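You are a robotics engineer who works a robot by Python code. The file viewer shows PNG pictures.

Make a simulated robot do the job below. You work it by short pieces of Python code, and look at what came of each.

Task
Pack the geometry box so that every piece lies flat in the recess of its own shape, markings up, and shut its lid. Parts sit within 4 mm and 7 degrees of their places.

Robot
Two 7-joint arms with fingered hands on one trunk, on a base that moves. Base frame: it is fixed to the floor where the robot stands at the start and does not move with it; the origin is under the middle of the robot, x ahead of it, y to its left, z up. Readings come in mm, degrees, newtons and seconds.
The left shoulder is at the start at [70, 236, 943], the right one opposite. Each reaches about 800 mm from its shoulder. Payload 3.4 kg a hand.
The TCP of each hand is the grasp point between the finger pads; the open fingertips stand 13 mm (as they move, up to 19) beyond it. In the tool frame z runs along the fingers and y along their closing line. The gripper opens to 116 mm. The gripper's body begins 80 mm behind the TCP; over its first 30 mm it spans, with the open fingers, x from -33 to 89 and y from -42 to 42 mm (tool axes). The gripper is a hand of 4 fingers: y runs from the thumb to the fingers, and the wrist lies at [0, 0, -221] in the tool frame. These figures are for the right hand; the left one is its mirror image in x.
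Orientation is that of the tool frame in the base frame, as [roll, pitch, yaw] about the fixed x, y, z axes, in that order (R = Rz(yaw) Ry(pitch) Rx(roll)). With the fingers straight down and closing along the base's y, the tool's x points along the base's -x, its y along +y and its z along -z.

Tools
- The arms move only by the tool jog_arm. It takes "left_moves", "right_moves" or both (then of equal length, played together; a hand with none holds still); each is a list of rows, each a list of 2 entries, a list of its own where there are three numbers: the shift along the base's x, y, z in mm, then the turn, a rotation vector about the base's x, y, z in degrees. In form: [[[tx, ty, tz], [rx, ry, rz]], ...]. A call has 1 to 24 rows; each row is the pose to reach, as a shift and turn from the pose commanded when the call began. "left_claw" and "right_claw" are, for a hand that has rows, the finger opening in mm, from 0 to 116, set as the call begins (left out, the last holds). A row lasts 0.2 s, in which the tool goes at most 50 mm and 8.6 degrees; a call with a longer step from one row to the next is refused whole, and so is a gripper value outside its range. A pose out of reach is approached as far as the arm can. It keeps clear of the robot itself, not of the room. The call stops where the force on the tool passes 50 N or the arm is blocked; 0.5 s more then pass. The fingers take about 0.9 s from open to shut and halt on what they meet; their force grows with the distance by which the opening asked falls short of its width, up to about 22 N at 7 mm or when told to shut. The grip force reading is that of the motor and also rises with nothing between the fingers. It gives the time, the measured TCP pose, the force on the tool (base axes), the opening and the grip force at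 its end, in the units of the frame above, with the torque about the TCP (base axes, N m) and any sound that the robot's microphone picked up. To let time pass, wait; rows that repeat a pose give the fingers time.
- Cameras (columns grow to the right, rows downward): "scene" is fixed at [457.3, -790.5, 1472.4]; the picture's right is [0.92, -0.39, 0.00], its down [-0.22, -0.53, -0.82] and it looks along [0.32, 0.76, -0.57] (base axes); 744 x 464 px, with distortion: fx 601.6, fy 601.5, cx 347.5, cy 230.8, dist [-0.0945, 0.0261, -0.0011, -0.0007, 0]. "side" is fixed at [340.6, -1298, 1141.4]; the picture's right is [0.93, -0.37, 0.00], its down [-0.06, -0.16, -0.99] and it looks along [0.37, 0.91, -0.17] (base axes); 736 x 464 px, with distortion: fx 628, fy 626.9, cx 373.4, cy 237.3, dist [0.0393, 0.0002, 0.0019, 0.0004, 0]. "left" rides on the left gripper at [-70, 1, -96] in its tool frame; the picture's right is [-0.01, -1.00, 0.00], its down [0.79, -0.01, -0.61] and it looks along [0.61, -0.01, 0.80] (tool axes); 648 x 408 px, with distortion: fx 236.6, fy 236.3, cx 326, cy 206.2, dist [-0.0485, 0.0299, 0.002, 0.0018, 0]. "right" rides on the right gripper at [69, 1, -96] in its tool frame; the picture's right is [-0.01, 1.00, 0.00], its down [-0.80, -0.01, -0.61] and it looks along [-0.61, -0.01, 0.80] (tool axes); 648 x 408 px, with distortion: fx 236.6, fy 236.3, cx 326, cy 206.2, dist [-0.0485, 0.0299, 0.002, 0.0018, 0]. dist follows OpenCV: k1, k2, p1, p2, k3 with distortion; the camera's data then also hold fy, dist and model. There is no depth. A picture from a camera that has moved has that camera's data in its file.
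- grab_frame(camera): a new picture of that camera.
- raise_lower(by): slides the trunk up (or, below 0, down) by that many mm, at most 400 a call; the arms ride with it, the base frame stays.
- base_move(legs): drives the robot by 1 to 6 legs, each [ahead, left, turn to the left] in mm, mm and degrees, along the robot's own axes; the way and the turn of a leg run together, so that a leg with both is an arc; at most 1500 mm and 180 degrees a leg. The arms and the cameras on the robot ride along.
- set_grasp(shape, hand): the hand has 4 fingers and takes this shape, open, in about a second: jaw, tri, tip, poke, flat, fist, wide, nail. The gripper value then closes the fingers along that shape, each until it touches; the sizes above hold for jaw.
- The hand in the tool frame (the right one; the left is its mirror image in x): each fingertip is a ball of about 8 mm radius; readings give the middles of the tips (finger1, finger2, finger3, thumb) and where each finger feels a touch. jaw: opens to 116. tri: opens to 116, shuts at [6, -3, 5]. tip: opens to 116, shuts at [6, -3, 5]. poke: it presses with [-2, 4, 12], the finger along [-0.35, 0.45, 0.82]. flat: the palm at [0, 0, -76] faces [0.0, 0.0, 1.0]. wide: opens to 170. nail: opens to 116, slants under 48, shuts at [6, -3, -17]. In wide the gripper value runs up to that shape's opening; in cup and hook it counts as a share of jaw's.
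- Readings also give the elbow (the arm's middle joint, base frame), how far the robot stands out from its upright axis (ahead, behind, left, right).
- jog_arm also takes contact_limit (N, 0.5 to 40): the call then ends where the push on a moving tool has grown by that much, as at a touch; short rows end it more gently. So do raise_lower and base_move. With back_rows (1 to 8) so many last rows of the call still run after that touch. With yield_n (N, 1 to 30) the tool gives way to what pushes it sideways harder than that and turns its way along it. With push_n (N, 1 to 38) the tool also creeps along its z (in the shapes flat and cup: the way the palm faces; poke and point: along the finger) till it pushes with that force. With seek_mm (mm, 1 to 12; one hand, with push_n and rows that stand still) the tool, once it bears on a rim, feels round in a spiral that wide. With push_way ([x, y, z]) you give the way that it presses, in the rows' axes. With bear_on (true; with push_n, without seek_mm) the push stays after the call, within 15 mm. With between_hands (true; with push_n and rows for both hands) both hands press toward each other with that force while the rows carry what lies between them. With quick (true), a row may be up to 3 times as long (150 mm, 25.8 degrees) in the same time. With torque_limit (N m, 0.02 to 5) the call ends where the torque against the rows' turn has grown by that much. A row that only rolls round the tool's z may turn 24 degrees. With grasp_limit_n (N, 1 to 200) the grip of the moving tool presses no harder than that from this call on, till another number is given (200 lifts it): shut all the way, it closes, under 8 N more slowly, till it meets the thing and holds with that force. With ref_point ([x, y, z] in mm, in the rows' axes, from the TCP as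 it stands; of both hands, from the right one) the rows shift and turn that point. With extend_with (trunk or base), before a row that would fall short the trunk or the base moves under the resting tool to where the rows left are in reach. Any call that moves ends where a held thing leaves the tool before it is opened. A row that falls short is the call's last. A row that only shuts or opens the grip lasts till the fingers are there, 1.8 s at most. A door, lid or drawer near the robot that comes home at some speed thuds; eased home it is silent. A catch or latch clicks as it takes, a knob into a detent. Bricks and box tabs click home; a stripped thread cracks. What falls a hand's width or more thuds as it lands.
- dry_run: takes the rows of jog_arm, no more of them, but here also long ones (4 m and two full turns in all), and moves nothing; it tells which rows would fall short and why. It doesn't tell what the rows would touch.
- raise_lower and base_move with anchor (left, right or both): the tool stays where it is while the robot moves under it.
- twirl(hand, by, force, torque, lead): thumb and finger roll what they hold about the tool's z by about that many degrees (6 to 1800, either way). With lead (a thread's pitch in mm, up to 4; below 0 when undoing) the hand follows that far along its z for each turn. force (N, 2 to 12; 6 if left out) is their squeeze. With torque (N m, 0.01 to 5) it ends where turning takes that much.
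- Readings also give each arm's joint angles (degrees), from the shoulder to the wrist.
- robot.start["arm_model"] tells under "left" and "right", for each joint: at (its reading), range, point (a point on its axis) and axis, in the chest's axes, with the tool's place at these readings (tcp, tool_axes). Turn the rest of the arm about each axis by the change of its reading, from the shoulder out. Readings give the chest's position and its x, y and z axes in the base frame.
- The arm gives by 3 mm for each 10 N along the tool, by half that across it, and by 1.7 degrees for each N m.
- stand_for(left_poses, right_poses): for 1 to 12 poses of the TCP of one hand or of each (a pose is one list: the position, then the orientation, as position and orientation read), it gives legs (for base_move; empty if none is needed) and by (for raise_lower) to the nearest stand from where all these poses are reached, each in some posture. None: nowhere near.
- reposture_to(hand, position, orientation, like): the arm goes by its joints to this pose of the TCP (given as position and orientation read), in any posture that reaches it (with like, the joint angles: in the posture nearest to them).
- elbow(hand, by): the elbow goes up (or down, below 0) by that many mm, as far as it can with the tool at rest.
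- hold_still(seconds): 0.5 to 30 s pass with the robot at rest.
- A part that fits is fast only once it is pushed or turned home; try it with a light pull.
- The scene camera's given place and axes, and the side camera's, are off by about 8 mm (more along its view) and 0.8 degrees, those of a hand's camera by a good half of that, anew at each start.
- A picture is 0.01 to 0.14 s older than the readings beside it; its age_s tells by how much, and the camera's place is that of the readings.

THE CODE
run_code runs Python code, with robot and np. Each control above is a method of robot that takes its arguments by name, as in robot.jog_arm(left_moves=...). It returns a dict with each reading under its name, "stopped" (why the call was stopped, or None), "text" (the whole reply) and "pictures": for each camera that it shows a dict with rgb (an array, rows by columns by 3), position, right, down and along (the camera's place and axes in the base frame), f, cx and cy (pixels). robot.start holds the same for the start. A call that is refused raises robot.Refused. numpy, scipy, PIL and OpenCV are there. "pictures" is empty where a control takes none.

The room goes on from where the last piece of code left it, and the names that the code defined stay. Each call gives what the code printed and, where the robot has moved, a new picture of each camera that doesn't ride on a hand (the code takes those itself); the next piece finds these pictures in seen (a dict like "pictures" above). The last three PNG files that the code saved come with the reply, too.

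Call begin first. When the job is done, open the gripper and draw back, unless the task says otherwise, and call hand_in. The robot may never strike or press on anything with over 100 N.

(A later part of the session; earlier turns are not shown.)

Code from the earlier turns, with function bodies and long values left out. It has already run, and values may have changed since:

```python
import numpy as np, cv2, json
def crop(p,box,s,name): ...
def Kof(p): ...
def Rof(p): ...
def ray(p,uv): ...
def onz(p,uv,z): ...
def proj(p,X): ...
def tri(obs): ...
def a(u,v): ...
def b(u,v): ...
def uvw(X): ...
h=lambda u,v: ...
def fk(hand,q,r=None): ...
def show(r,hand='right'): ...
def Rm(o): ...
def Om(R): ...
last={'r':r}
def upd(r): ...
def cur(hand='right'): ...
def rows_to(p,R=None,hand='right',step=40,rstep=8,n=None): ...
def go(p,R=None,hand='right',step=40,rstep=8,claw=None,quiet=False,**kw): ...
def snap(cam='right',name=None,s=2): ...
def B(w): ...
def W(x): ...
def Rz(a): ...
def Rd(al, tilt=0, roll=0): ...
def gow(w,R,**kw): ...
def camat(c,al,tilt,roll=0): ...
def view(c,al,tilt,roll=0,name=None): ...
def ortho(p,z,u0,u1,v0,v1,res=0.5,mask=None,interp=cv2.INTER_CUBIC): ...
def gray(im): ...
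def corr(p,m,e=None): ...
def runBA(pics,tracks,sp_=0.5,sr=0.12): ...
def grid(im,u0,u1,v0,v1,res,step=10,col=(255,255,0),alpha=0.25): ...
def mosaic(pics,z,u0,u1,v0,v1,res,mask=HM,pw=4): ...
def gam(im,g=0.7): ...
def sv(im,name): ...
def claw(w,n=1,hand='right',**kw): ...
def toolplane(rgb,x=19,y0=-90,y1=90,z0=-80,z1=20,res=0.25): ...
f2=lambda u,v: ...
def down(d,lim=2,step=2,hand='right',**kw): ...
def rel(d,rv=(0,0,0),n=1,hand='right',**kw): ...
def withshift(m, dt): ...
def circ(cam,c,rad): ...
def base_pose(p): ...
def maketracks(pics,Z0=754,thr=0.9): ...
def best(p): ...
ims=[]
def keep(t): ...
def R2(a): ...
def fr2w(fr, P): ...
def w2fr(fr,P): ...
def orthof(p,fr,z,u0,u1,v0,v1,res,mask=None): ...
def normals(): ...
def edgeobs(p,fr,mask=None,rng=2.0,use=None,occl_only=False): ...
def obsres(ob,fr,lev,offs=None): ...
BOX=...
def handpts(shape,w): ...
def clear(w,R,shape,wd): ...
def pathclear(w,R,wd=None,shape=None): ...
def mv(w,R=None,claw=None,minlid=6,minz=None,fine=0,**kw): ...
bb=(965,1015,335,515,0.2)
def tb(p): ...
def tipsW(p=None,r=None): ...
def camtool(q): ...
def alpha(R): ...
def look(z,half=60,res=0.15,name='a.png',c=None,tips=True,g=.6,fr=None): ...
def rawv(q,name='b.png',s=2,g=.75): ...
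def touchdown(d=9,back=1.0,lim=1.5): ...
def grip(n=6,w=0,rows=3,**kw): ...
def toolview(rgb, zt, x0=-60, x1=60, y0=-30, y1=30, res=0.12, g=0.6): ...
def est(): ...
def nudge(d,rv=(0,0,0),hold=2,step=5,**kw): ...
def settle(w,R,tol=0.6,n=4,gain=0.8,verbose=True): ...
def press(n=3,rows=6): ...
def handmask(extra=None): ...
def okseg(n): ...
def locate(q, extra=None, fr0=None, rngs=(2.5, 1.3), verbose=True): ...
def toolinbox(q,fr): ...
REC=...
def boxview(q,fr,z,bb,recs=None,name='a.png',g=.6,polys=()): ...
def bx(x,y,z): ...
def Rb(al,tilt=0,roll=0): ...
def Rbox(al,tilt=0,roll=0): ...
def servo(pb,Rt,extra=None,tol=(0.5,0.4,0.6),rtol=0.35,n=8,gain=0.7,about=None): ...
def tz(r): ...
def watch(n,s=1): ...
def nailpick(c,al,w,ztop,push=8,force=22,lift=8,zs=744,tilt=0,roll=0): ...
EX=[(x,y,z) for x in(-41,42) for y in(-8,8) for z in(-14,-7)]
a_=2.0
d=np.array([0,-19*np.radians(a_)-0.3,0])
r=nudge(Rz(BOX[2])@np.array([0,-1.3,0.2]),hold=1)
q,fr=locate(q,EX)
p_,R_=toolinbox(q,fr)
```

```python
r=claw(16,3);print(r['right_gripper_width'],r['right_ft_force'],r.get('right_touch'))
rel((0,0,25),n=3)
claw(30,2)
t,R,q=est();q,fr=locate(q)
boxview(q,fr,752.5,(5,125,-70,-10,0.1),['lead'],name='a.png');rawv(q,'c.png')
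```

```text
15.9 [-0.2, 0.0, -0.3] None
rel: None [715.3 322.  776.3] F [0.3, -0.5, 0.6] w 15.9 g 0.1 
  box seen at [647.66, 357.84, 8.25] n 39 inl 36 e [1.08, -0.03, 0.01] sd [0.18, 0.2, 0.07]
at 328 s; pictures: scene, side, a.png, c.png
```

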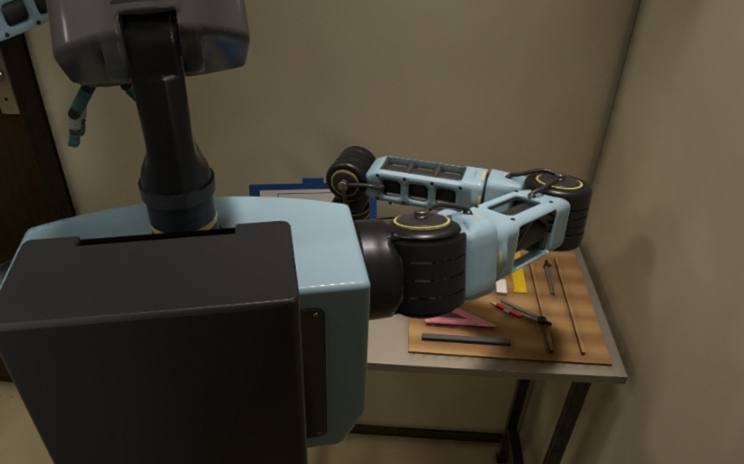

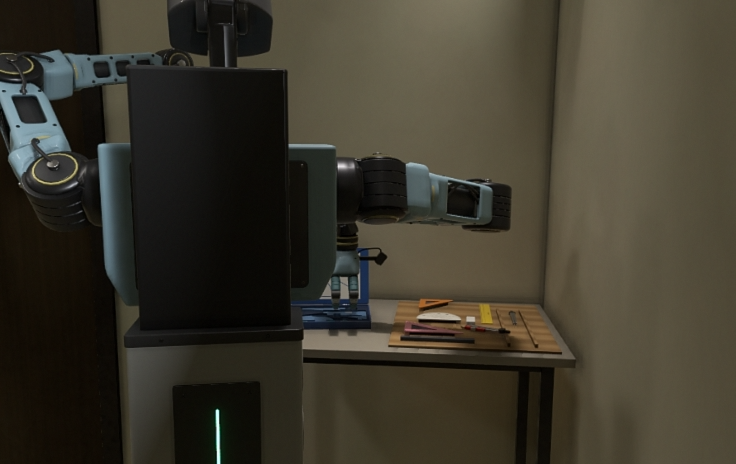

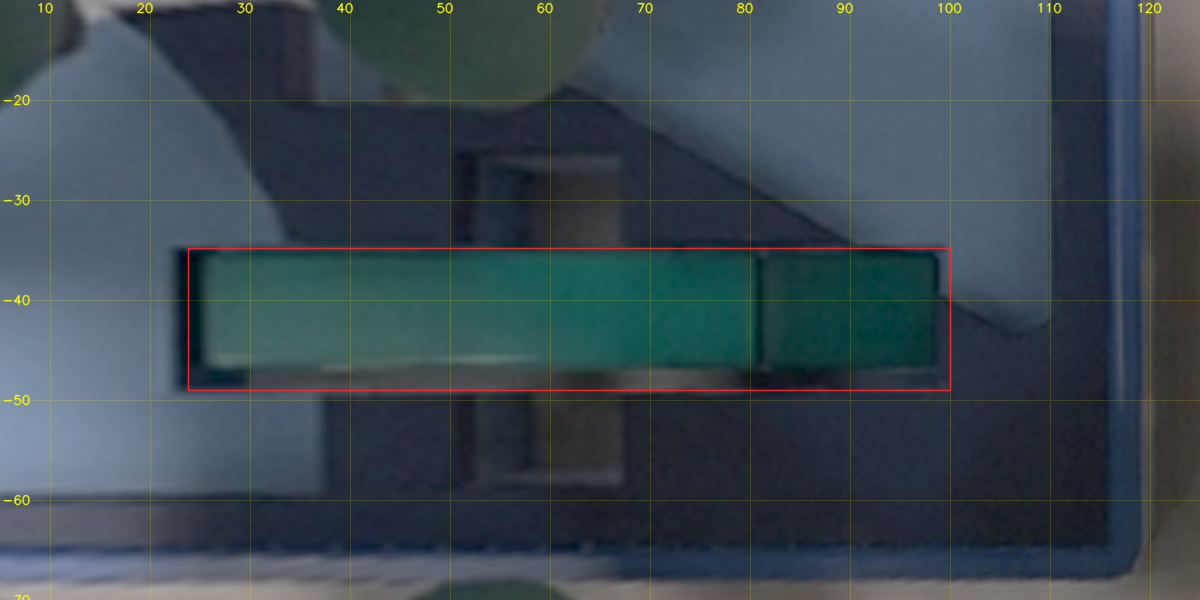

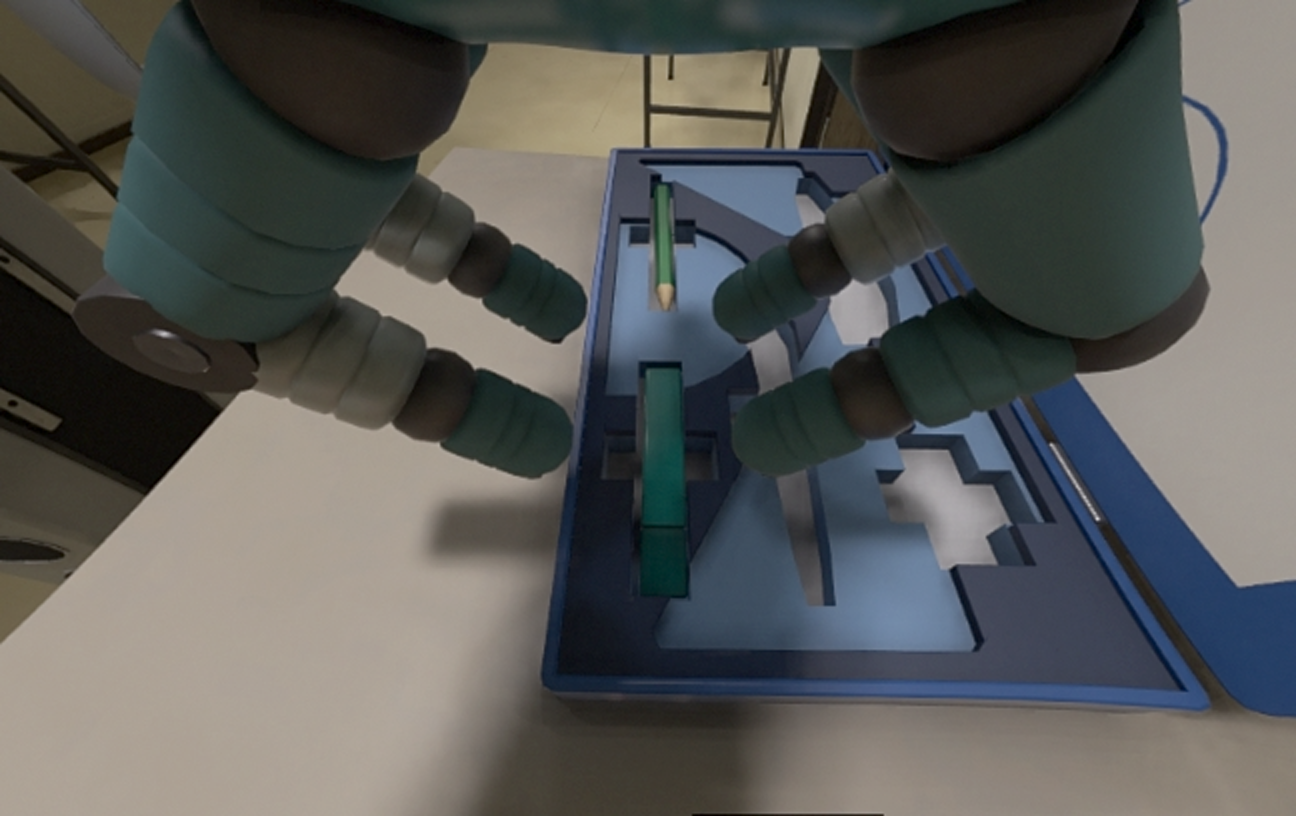

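```python
mv(bx(90,-45,810),Rb(90))
mv((900,320,830),Rd(70))
upd(robot.set_grasp(shape='jaw',hand='right'))
CV=[]
def view2(c,al,tilt=0):
    w,R=camat(c,al,tilt);mv(w,R,minz=770);upd(robot.hold_still(seconds=.5));q=best(snap('right'));CV.append(q);return q
view2((1040,285,885),50,10)
view2((1050,345,885),140,0)
view2((985,330,885),230,10)
bb=(950,1085,250,355,0.17)
ims=[grid(gam(ortho(q,755,*bb)[0],.6),*bb) for q in CV]
sv(np.hstack(ims[:2]),'a.png');sv(ims[2],'b.png');rawv(CV[1],'c.png')
```

```text
at [742.  324.3 811. ] err [-1.3 -1.6  1. ] rot [-0.3  0.1  0.2] clr [ 62. 154. 785.] elb u 1020 q7 64 F [0.4, 0.2, -0.1] w 29.8
at [900.1 322.  829.7] err [ 0.1  2.  -0.3] rot [ 0.1 -0.1 -0.2] clr [ 77. 155. 819.] elb u 1086 q7 63 F [-0.3, -1.2, -0.3] w 29.8
Traceback (most recent call last):
  File "code60", line 8, in <module>
    view2((1040,285,885),50,10)
    ~~~~~^^^^^^^^^^^^^^^^^^^^^^
  File "code60", line 7, in view2
    w,R=camat(c,al,tilt);mv(w,R,minz=770);upd(robot.hold_still(seconds=.5));q=best(snap('right'));CV.append(q);return q
                         ~~^^^^^^^^^^^^^^
  File "code27", line 29, in mv
    if c[0]<min(minlid,c0[0]-.5) or c[1]<min(8,c0[1]-.5) or (minz is not None and c[2]<min(minz,c0[2]-.5)): raise Exception('path not clear: lid %.1f wall %.1f lowest %.1f'%tuple(c))
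                                                                                                            ^^^^^^^^^^^^^^^^^^^^^^^^^^^^^^^^^^^^^^^^^^^^^^^^^^^^^^^^^^^^^^^^^^^^^^^^^^
Exception: path not clear: lid 157.1 wall 95.4 lowest 762.2
at 331 s; pictures: scene, side
```

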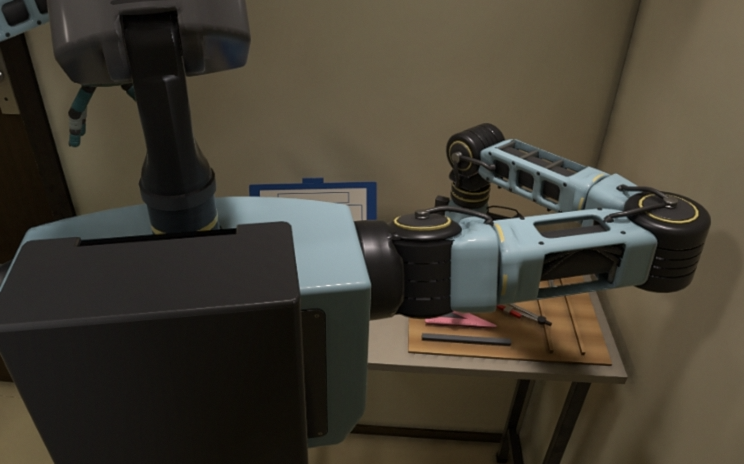

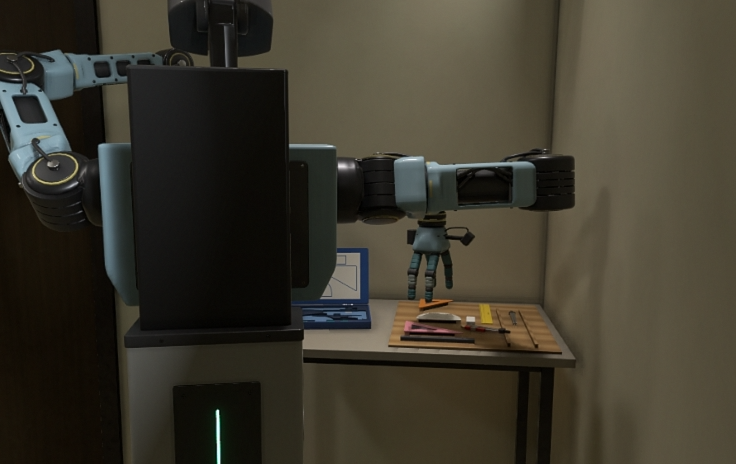

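```python
view2((1040,285,900),50,10)
view2((1050,345,895),140,0)
view2((985,330,900),230,10)
bb=(950,1085,250,355,0.17)
ims=[grid(gam(ortho(q,755,*bb)[0],.6),*bb) for q in CV]
sv(np.hstack(ims[:2]),'a.png');sv(ims[2],'b.png');rawv(CV[1],'c.png')
```

```text
at [999.8 318.2 794. ] err [-1.5 -0.5  0.5] rot [-0.   0.1 -0. ] clr [157.  95. 777.] elb u 1084 q7 69 F [0.1, -0.3, 0.1] w 115.3
at [1009.2  295.7  798.5] err [ 4.3  2.9 -0.5] rot [-0.2  0.1 -0.1] clr [212.  72. 778.] elb u 1088 q7 -29 F [0.8, 0.3, 0.4] w 115.3
at [1021.7  293.9  793.8] err [-1.9 -2.4  0.3] rot [-0.2  0.3  0.1] clr [217.  51. 777.] elb u 1085 q7 -130 F [0.3, 0.1, -0.2] w 115.3
at 339 s; pictures: scene, side, a.png, b.png, c.png
```

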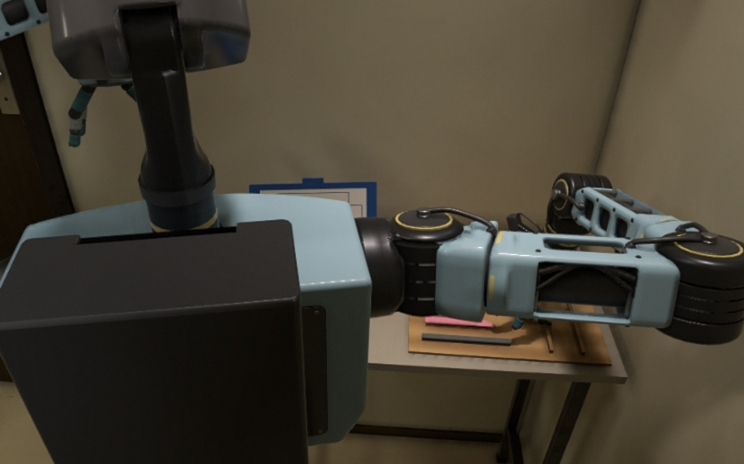

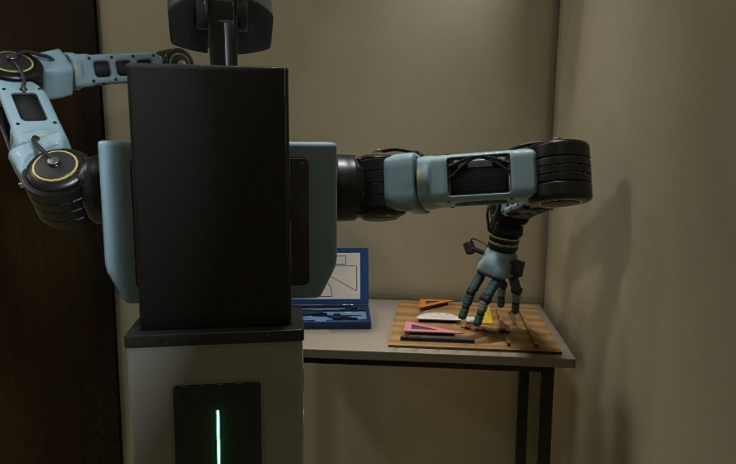

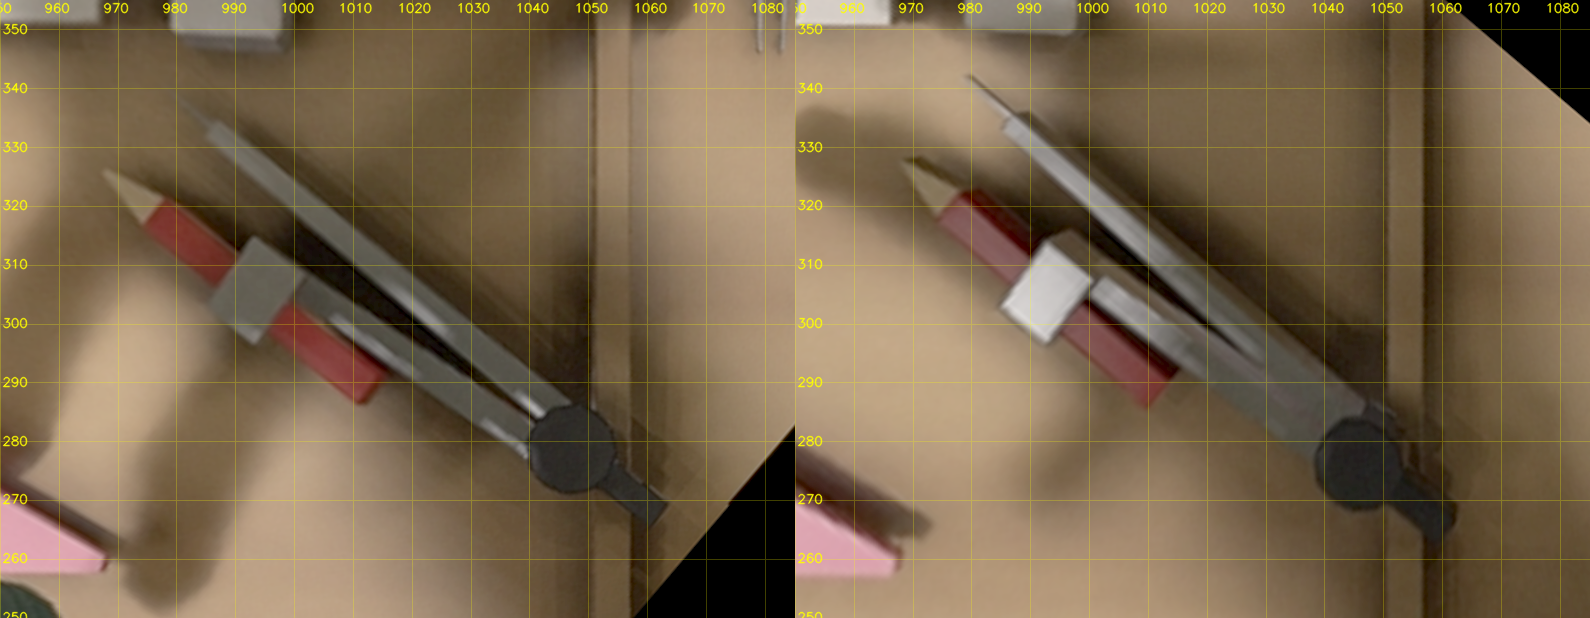

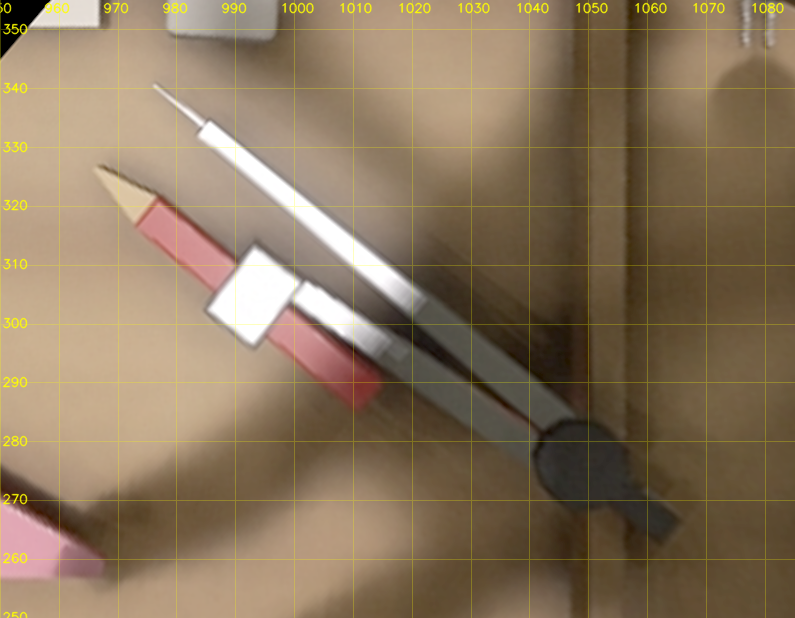

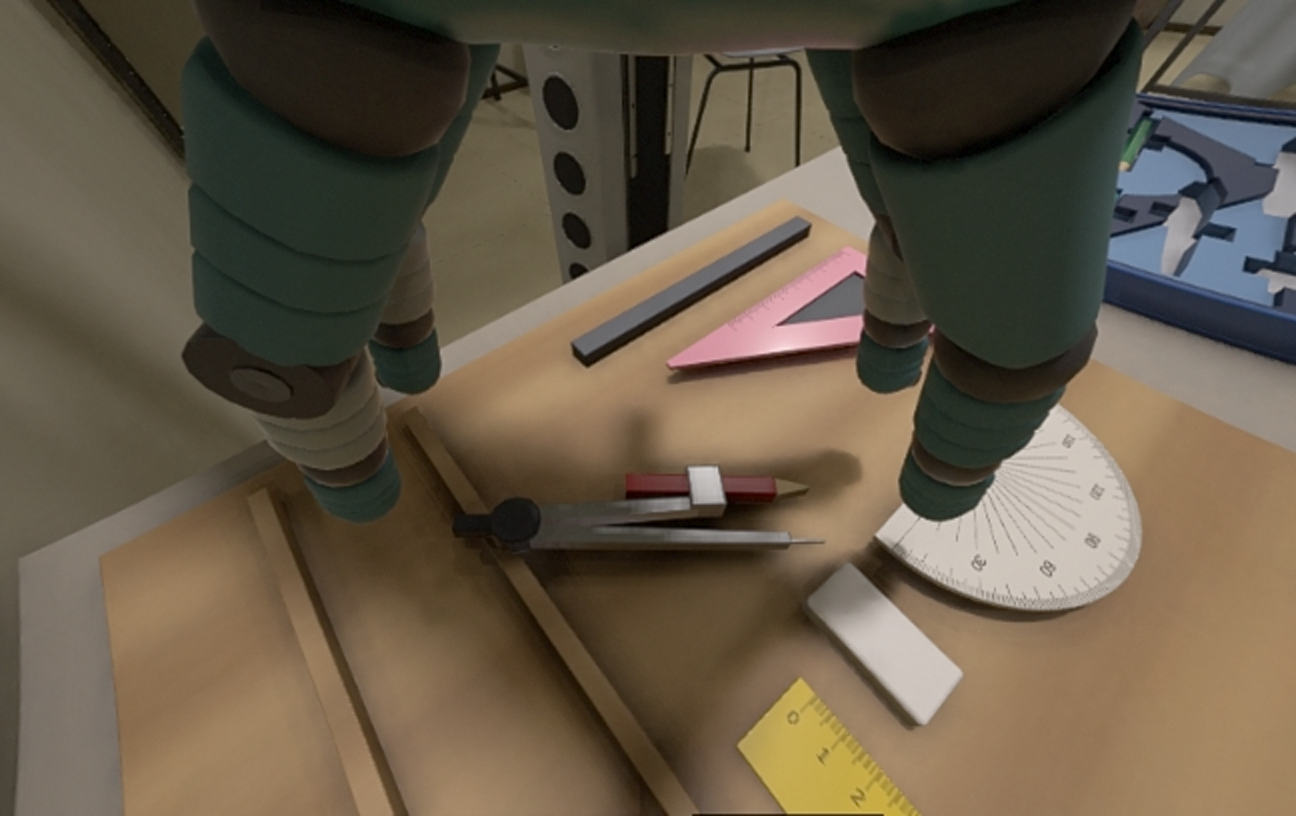

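```python
def tri_o(views,pts,z=755):
    X,e=tri([(q,proj(q,B([p[0],p[1],z]))) for q,p in zip(views,pts) if p is not None]);return W(X),np.abs(e).max()
CP={}
for n,pts in dict(head=[(1047.3,278.7),(1045.5,276.2),(1048.7,276.0)],handle=[(1061.8,267.3),(1060.3,264.5),(1064,264.3)],clA=[(985.5,303),(985,302.7),(985,302.3)],clB=[(993.3,296.7),(992.8,296.3),(993,295.8)],prear=[(1011.5,286.3),(1010,285.3),(1010.8,285.5)],legend=[(986.2,332.7),(986.2,333.7),(984.7,333.2)],needle=[None,(979.2,342.2),(976.2,340.6)],ptip=[(967.5,326),(968.5,327.5),(966.3,326.7)]).items():
    X,e=tri_o(CV,pts);CP[n]=X;print(n,X,round(e,2))
# compass frame: same as the box frame when it lies in its recess
def cframe(ang,hx,hy): 
    o=CP['head'][:2]-R2(ang)@np.array([hx,hy]);return np.array([o[0],o[1],ang])
CF=cframe(142.3,-81.5,29.5)
for n in CP: print(n,w2fr(CF,CP[n]))
zc=lambda x,y:760.3+(x+81.5)*(-0.068)
bb=(-110,25,5,62,0.1)
ims=[]
for q in (CV[0],CV[2]):
    im=grid(gam(orthof(q,CF,zc,*bb),.6),*bb,alpha=.15);P=np.array(REC['compass']);pts=np.c_[(P[:,0]-bb[0])/bb[4],(bb[3]-P[:,1])/bb[4]];cv2.polylines(im,[pts.astype(np.int32)],True,(255,0,0),1);ims.append(im)
sv(np.vstack(ims),'a.png')
```

```text
head [1046.3  278.7  760.7] 1.1
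handle [1060.3  267.9  761.5] 0.9
clA [985.2 302.7 755.3] 0.7
clB [993.2 296.4 755.6] 0.8
prear [1010.9  286.1  756.4] 1.2
legend [984.9 333.5 752.2] 0.5
needle [975.7 341.5 748.4] 0.8
ptip [965.9 326.9 751.3] 0.4
head [-81.5  29.5 760.7]
handle [-99.2  29.5 761.5]
clA [-18.5  47.9 755.3]
clB [-28.7  48.  755.6]
prear [-49.   45.3 756.4]
legend [  0.6  23.7 752.2]
needle [ 12.8  23.  748.4]
ptip [ 11.6  40.6 751.3]
at 339 s; pictures: a.png
```

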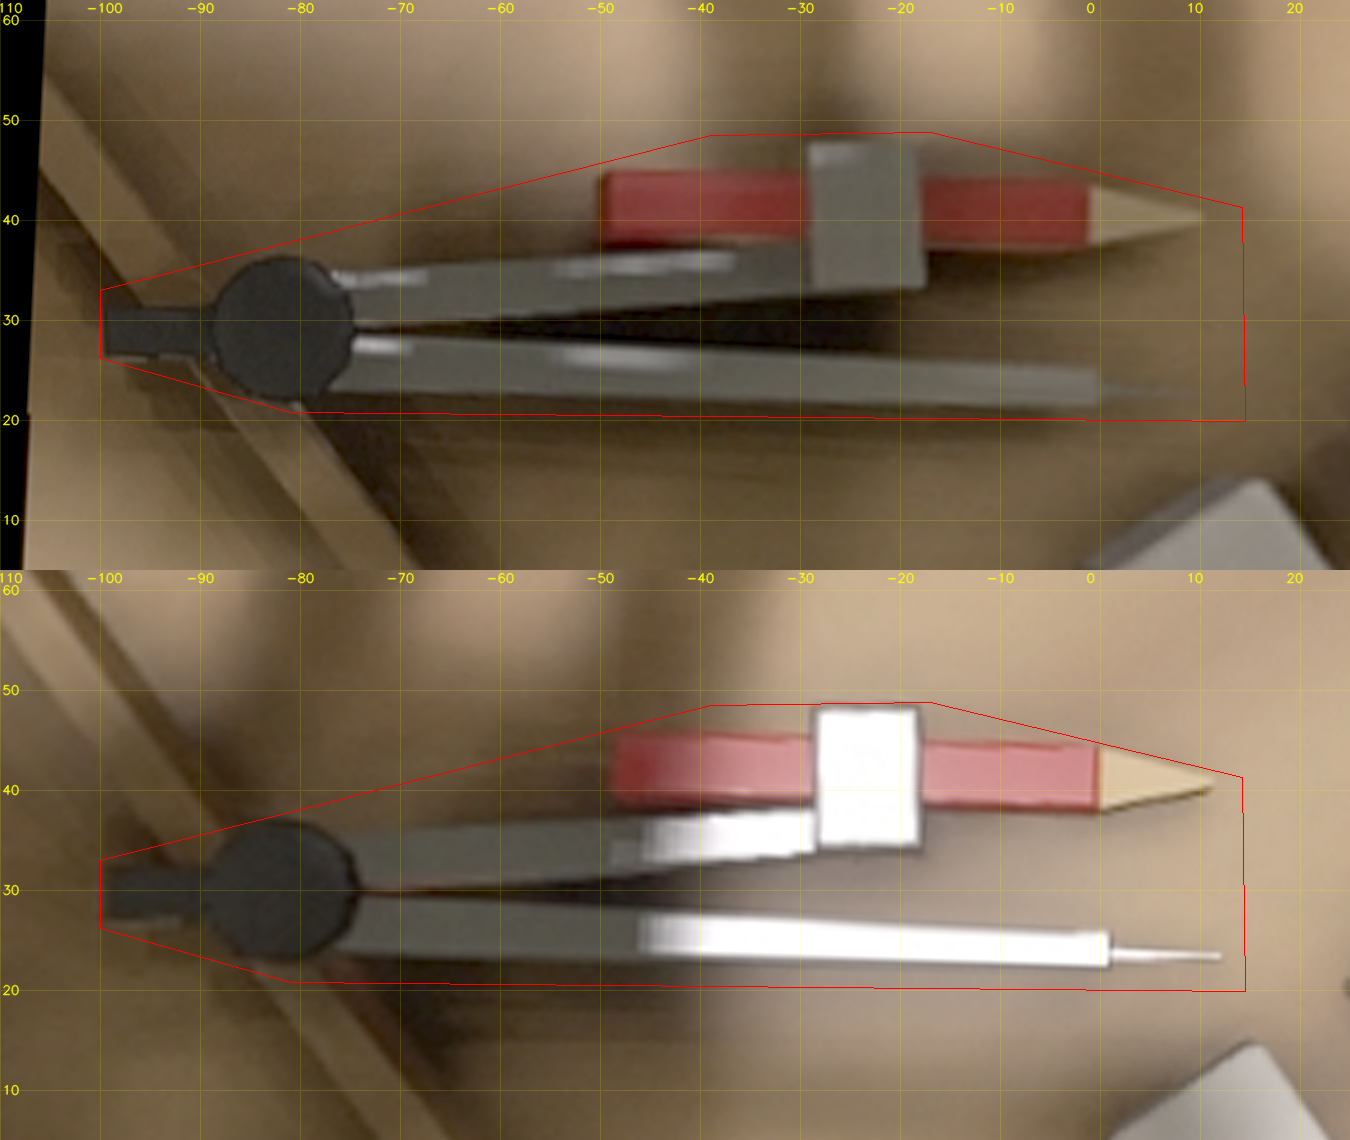

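```python
CF=cframe(142.9,-80.9,29.4)
mv((1005,305,815),Rd(240.7))
upd(robot.set_grasp(shape='nail',hand='right'))
claw(31,3)
c=fr2w(CF,[-42,32.2,0]);print(c)
mv((c[0],c[1],765),Rd(240.7),step=12)
t,R,q=settle((c[0],c[1],756),Rd(240.7),n=2,tol=0.8)
q=look(756.5,half=65);rawv(q)
```

```text
at [1005.9  307.3  815.6] err [0.9 2.3 0.6] rot [ 0.2 -0.3  0. ] clr [220.  52. 777.] elb u 1091 q7 -129 F [-0.8, 0.4, 0.2] w 115.3
[1013.6  300.     0. ]
at [1015.9  297.4  766.2] err [ 2.3 -2.6  1.2] rot [-0.   0.1  0.1] clr [216.  87. 773.] elb u 1091 q7 -130 F [-0.6, 0.5, 0.3] w 30.6
  settle [1015.3  297.4  765.5] e [-1.7  2.5 -9.5] er [ 0.  -0.2 -0.1]
  settle [1014.1  300.3  756.7] e [-0.5 -0.4 -0.7] er [ 0.1 -0.2 -0. ]
tool by camera [1014.1  300.3  756.7] alpha -119.27
at 346 s; pictures: scene, side, a.png, b.png
```

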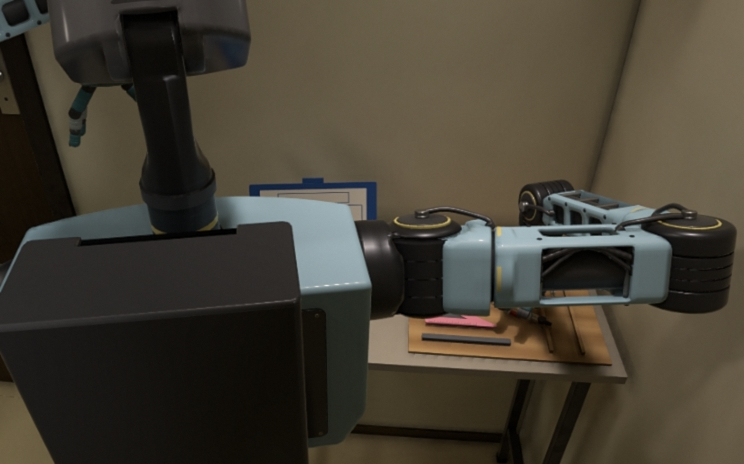

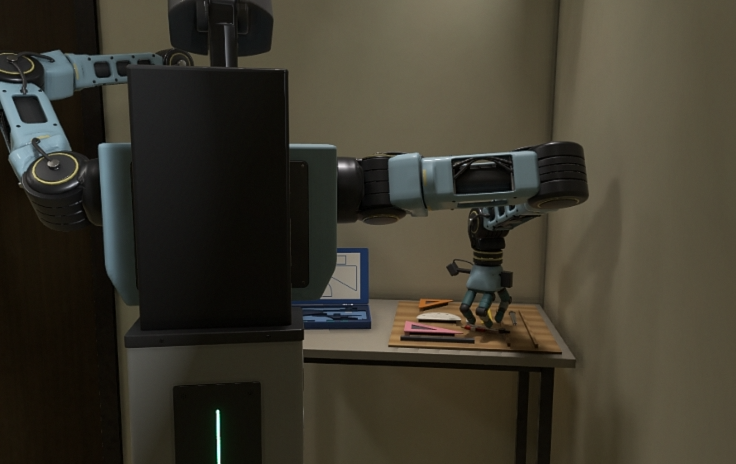

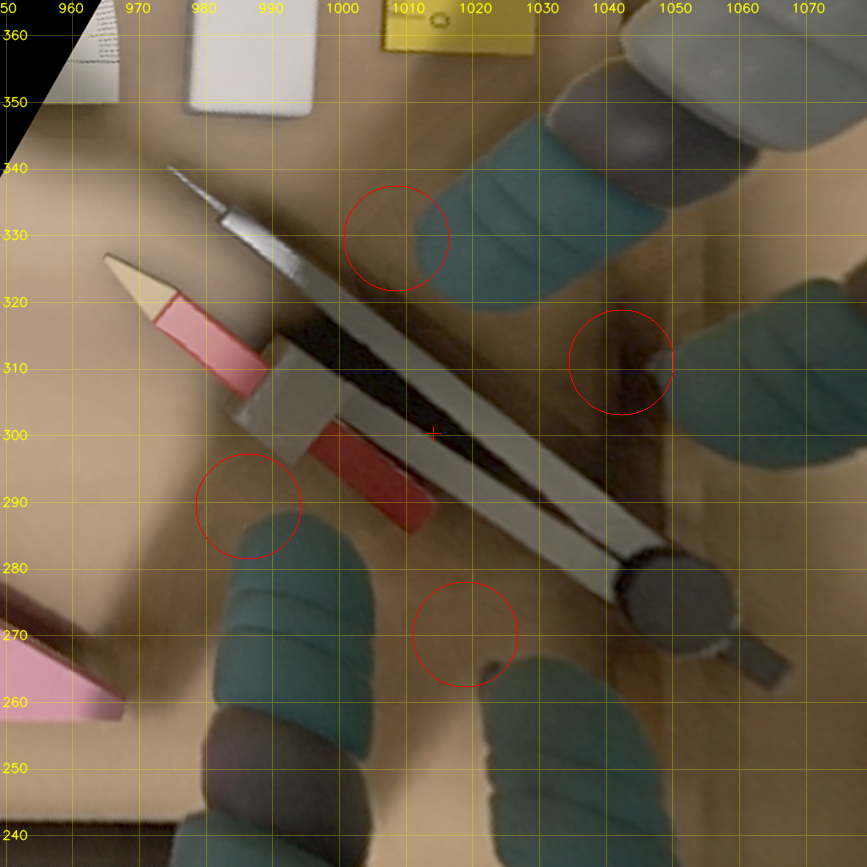

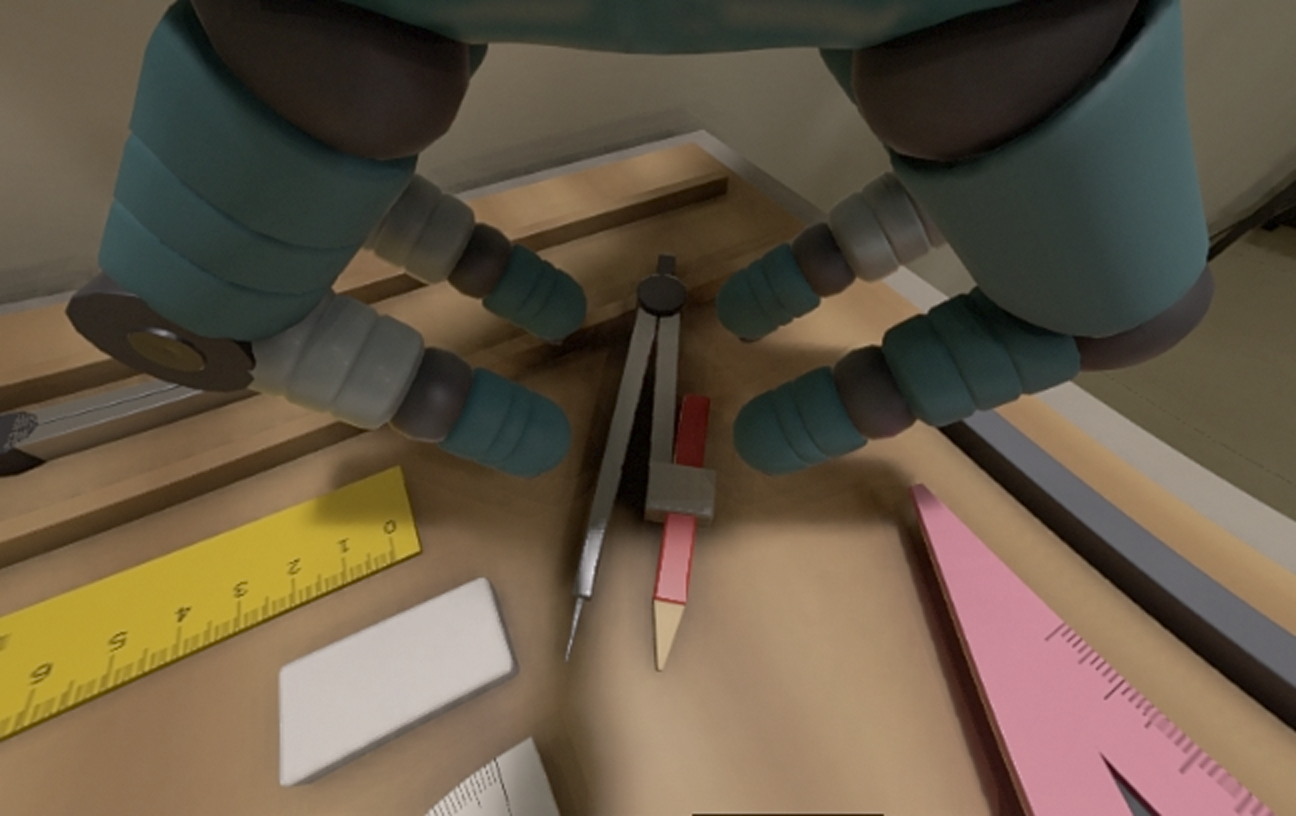

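```python
t,R,q=settle((1013.6,300,745),Rd(240.7),n=2,tol=0.8,verbose=False);print(t)
r=down(t[2]-738.5,2.5,1);print(r.get('right_touch'))
press(3,5)
r=grip(6,0,4,push_n=3)
g0=best(snap('right'));tg,Rg=camtool(g0);print('tool',tg,alpha(Rg))
r=rel((0,0,5),n=2)
watch(2)
g1=best(snap('right'))
sv(np.vstack([toolview(g['rgb'],-17,x0=-70,x1=65,y0=-25,y1=25) for g in(g0,g1)]),'a.png');rawv(g1)
```

```text
[1013.2  301.6  745.3]
down: None [1012.9  300.7  739.6] F [0.5, 0.5, -0.4] T [-0.02, 0.01, 0.01] w 30.6
None
press None [1013.2  300.6  737.8] [0.1, 1.3, 2.4] [-0.07, 0.23, 1.78] 
 touch [[18.9, 22.0, -7.9], [-18.8, 21.8, -7.6], [-18.7, -22.2, -8.5], [17.9, -22.8, -7.7]] 
 tips [[19.0, 24.6, -17.5], [-19.0, 22.8, -18.0], [-18.5, -23.1, -17.5], [18.8, -23.2, -17.1]]
grip None w 19.4 g 6.3 F [0.6, -0.6, 2.0] [1013.1  300.1  736.3] 
 tips [[19.7, 18.5, -18.1], [-19.4, 13.6, -17.8], [-18.4, -13.6, -17.3], [19.3, -18.9, -17.6]] 
 touch [[18.3, 14.0, -16.0], [-17.8, 6.5, -17.7], [-18.7, -6.4, -18.0], [18.7, -12.8, -17.2]]
tool [1012.9  300.4  736.6] -119.14122879218257
rel: None [1012.4  300.8  741.5] F [1.0, -0.1, 0.6] w 19.0 g 6.5 [[18.5, 14.1, -11.7], [-16.9, 7.3, -17.8], [-19.2, -5.6, -17.9], [17.4, -12.1, -18.5]]
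  t 354.1 w 18.9 g 6.4 Fz 0.41 z 741.6 [(14.3, -10.9), (6.8, -18.2), (-6.2, -18.1), (-12.6, -18.7)]
  t 355.1 w 19.1 g 6.0 Fz 0.91 z 741.6 [(13.9, -11.8), (6.8, -19.6), (-6.1, -17.7), (-11.3, -18.1)]
at 355 s; pictures: scene, side, a.png, b.png
```

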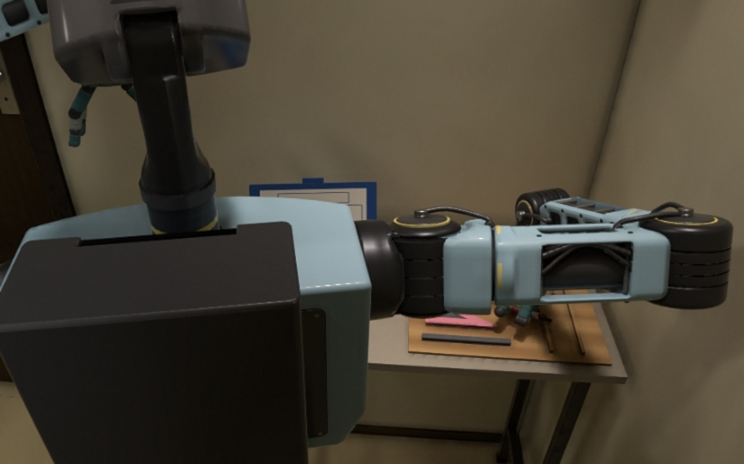

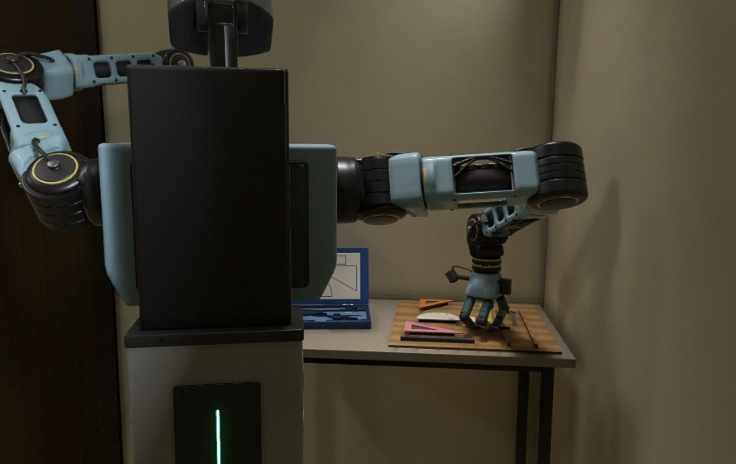

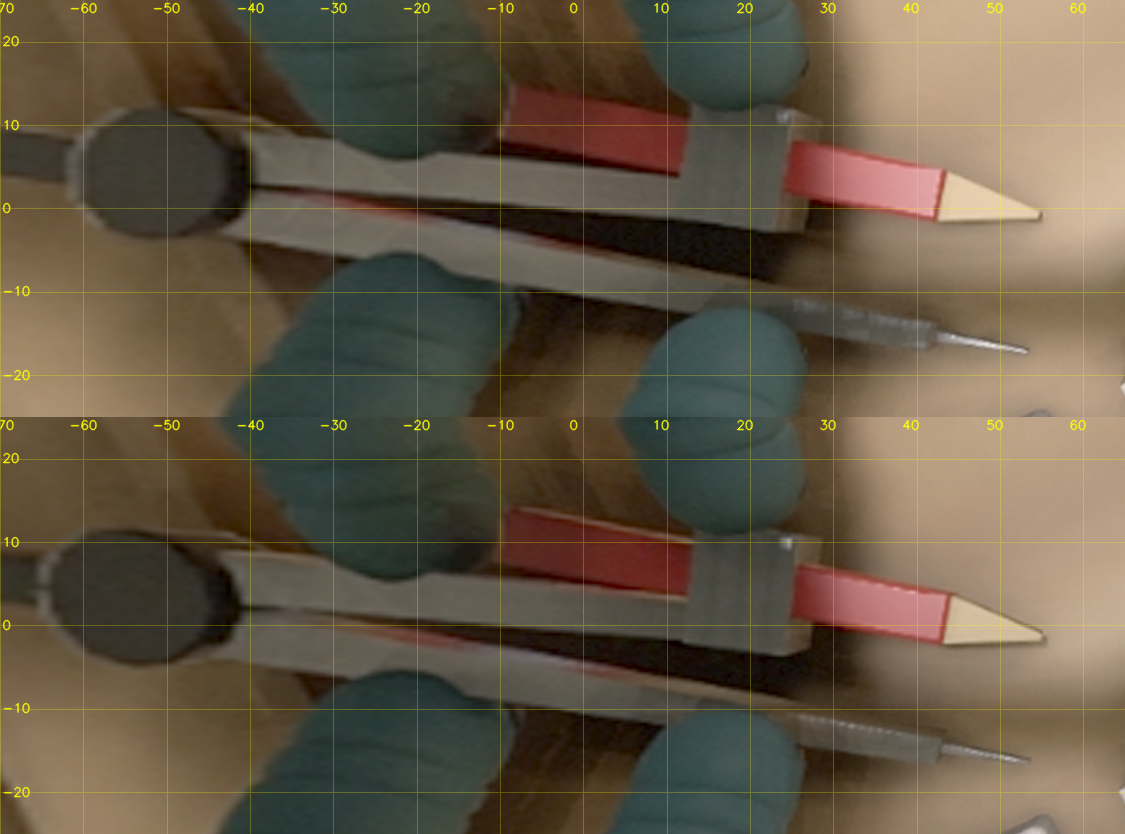

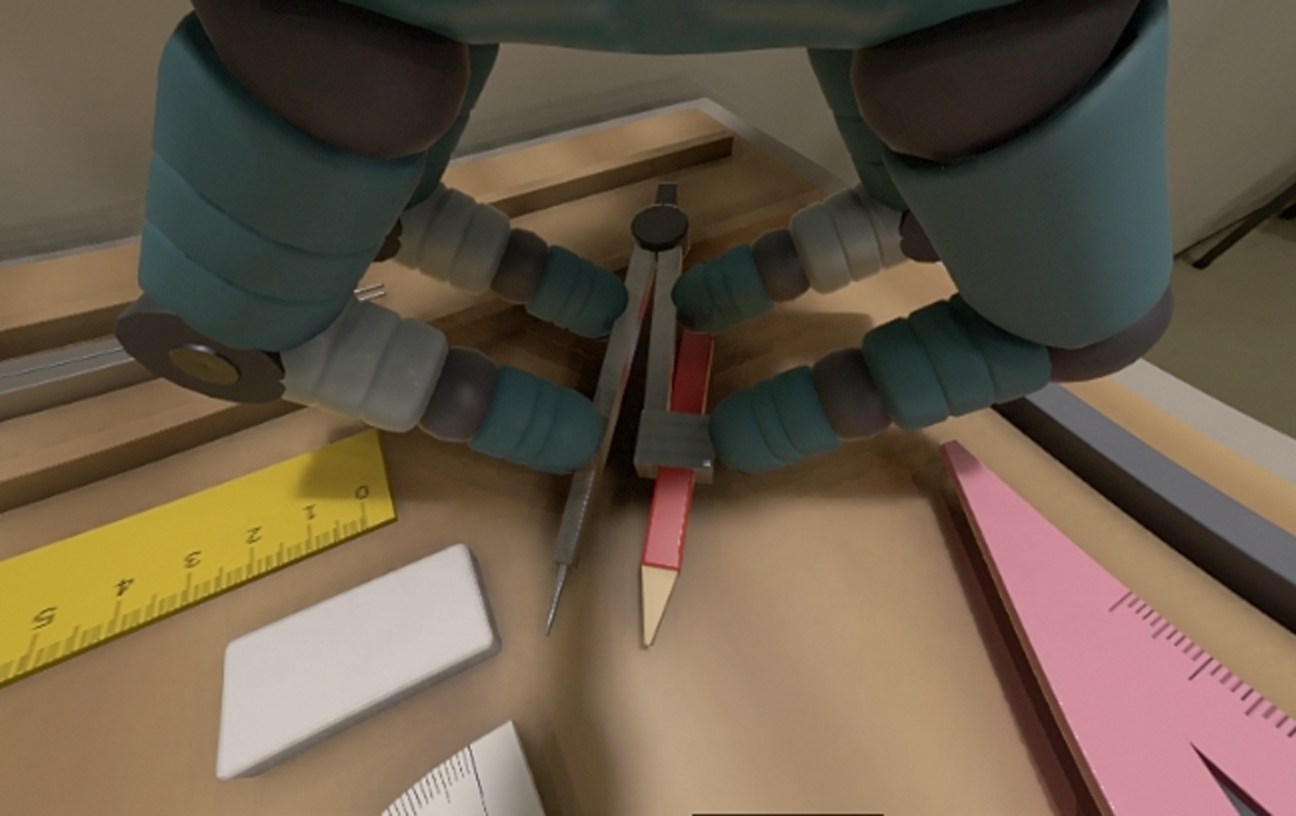

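```python
r=rel((0,0,6),n=3)
watch(2)
g2=best(snap('right'))
sv(np.vstack([toolview(g['rgb'],-17,x0=-70,x1=65,y0=-25,y1=25) for g in(g1,g2)]),'a.png');rawv(g2);print(last['r']['right_fingertips'])
```

```text
rel: None [1012.1  300.   746.4] F [0.9, -0.5, 0.0] w 18.0 g 5.7 [[17.7, 14.0, -12.8], [-16.8, 7.7, -18.1], [-18.5, -7.3, -18.5], [16.9, -12.6, -14.8]]
  t 357.3 w 18.0 g 5.9 Fz -0.07 z 746.4 [(13.5, -12.1), (6.4, -17.7), (-7.4, -18.4), (-13.2, -14.3)]
  t 358.3 w 17.5 g 5.8 Fz 0.23 z 746.6 [(13.9, -11.7), (7.1, -18.1), (-7.0, -19.5), (-12.8, -12.9)]
[[19.0, 17.8, -18.0], [-19.9, 12.9, -19.3], [-18.9, -13.3, -18.2], [19.2, -17.1, -18.9]]
at 358 s; pictures: scene, side, a.png, b.png
```

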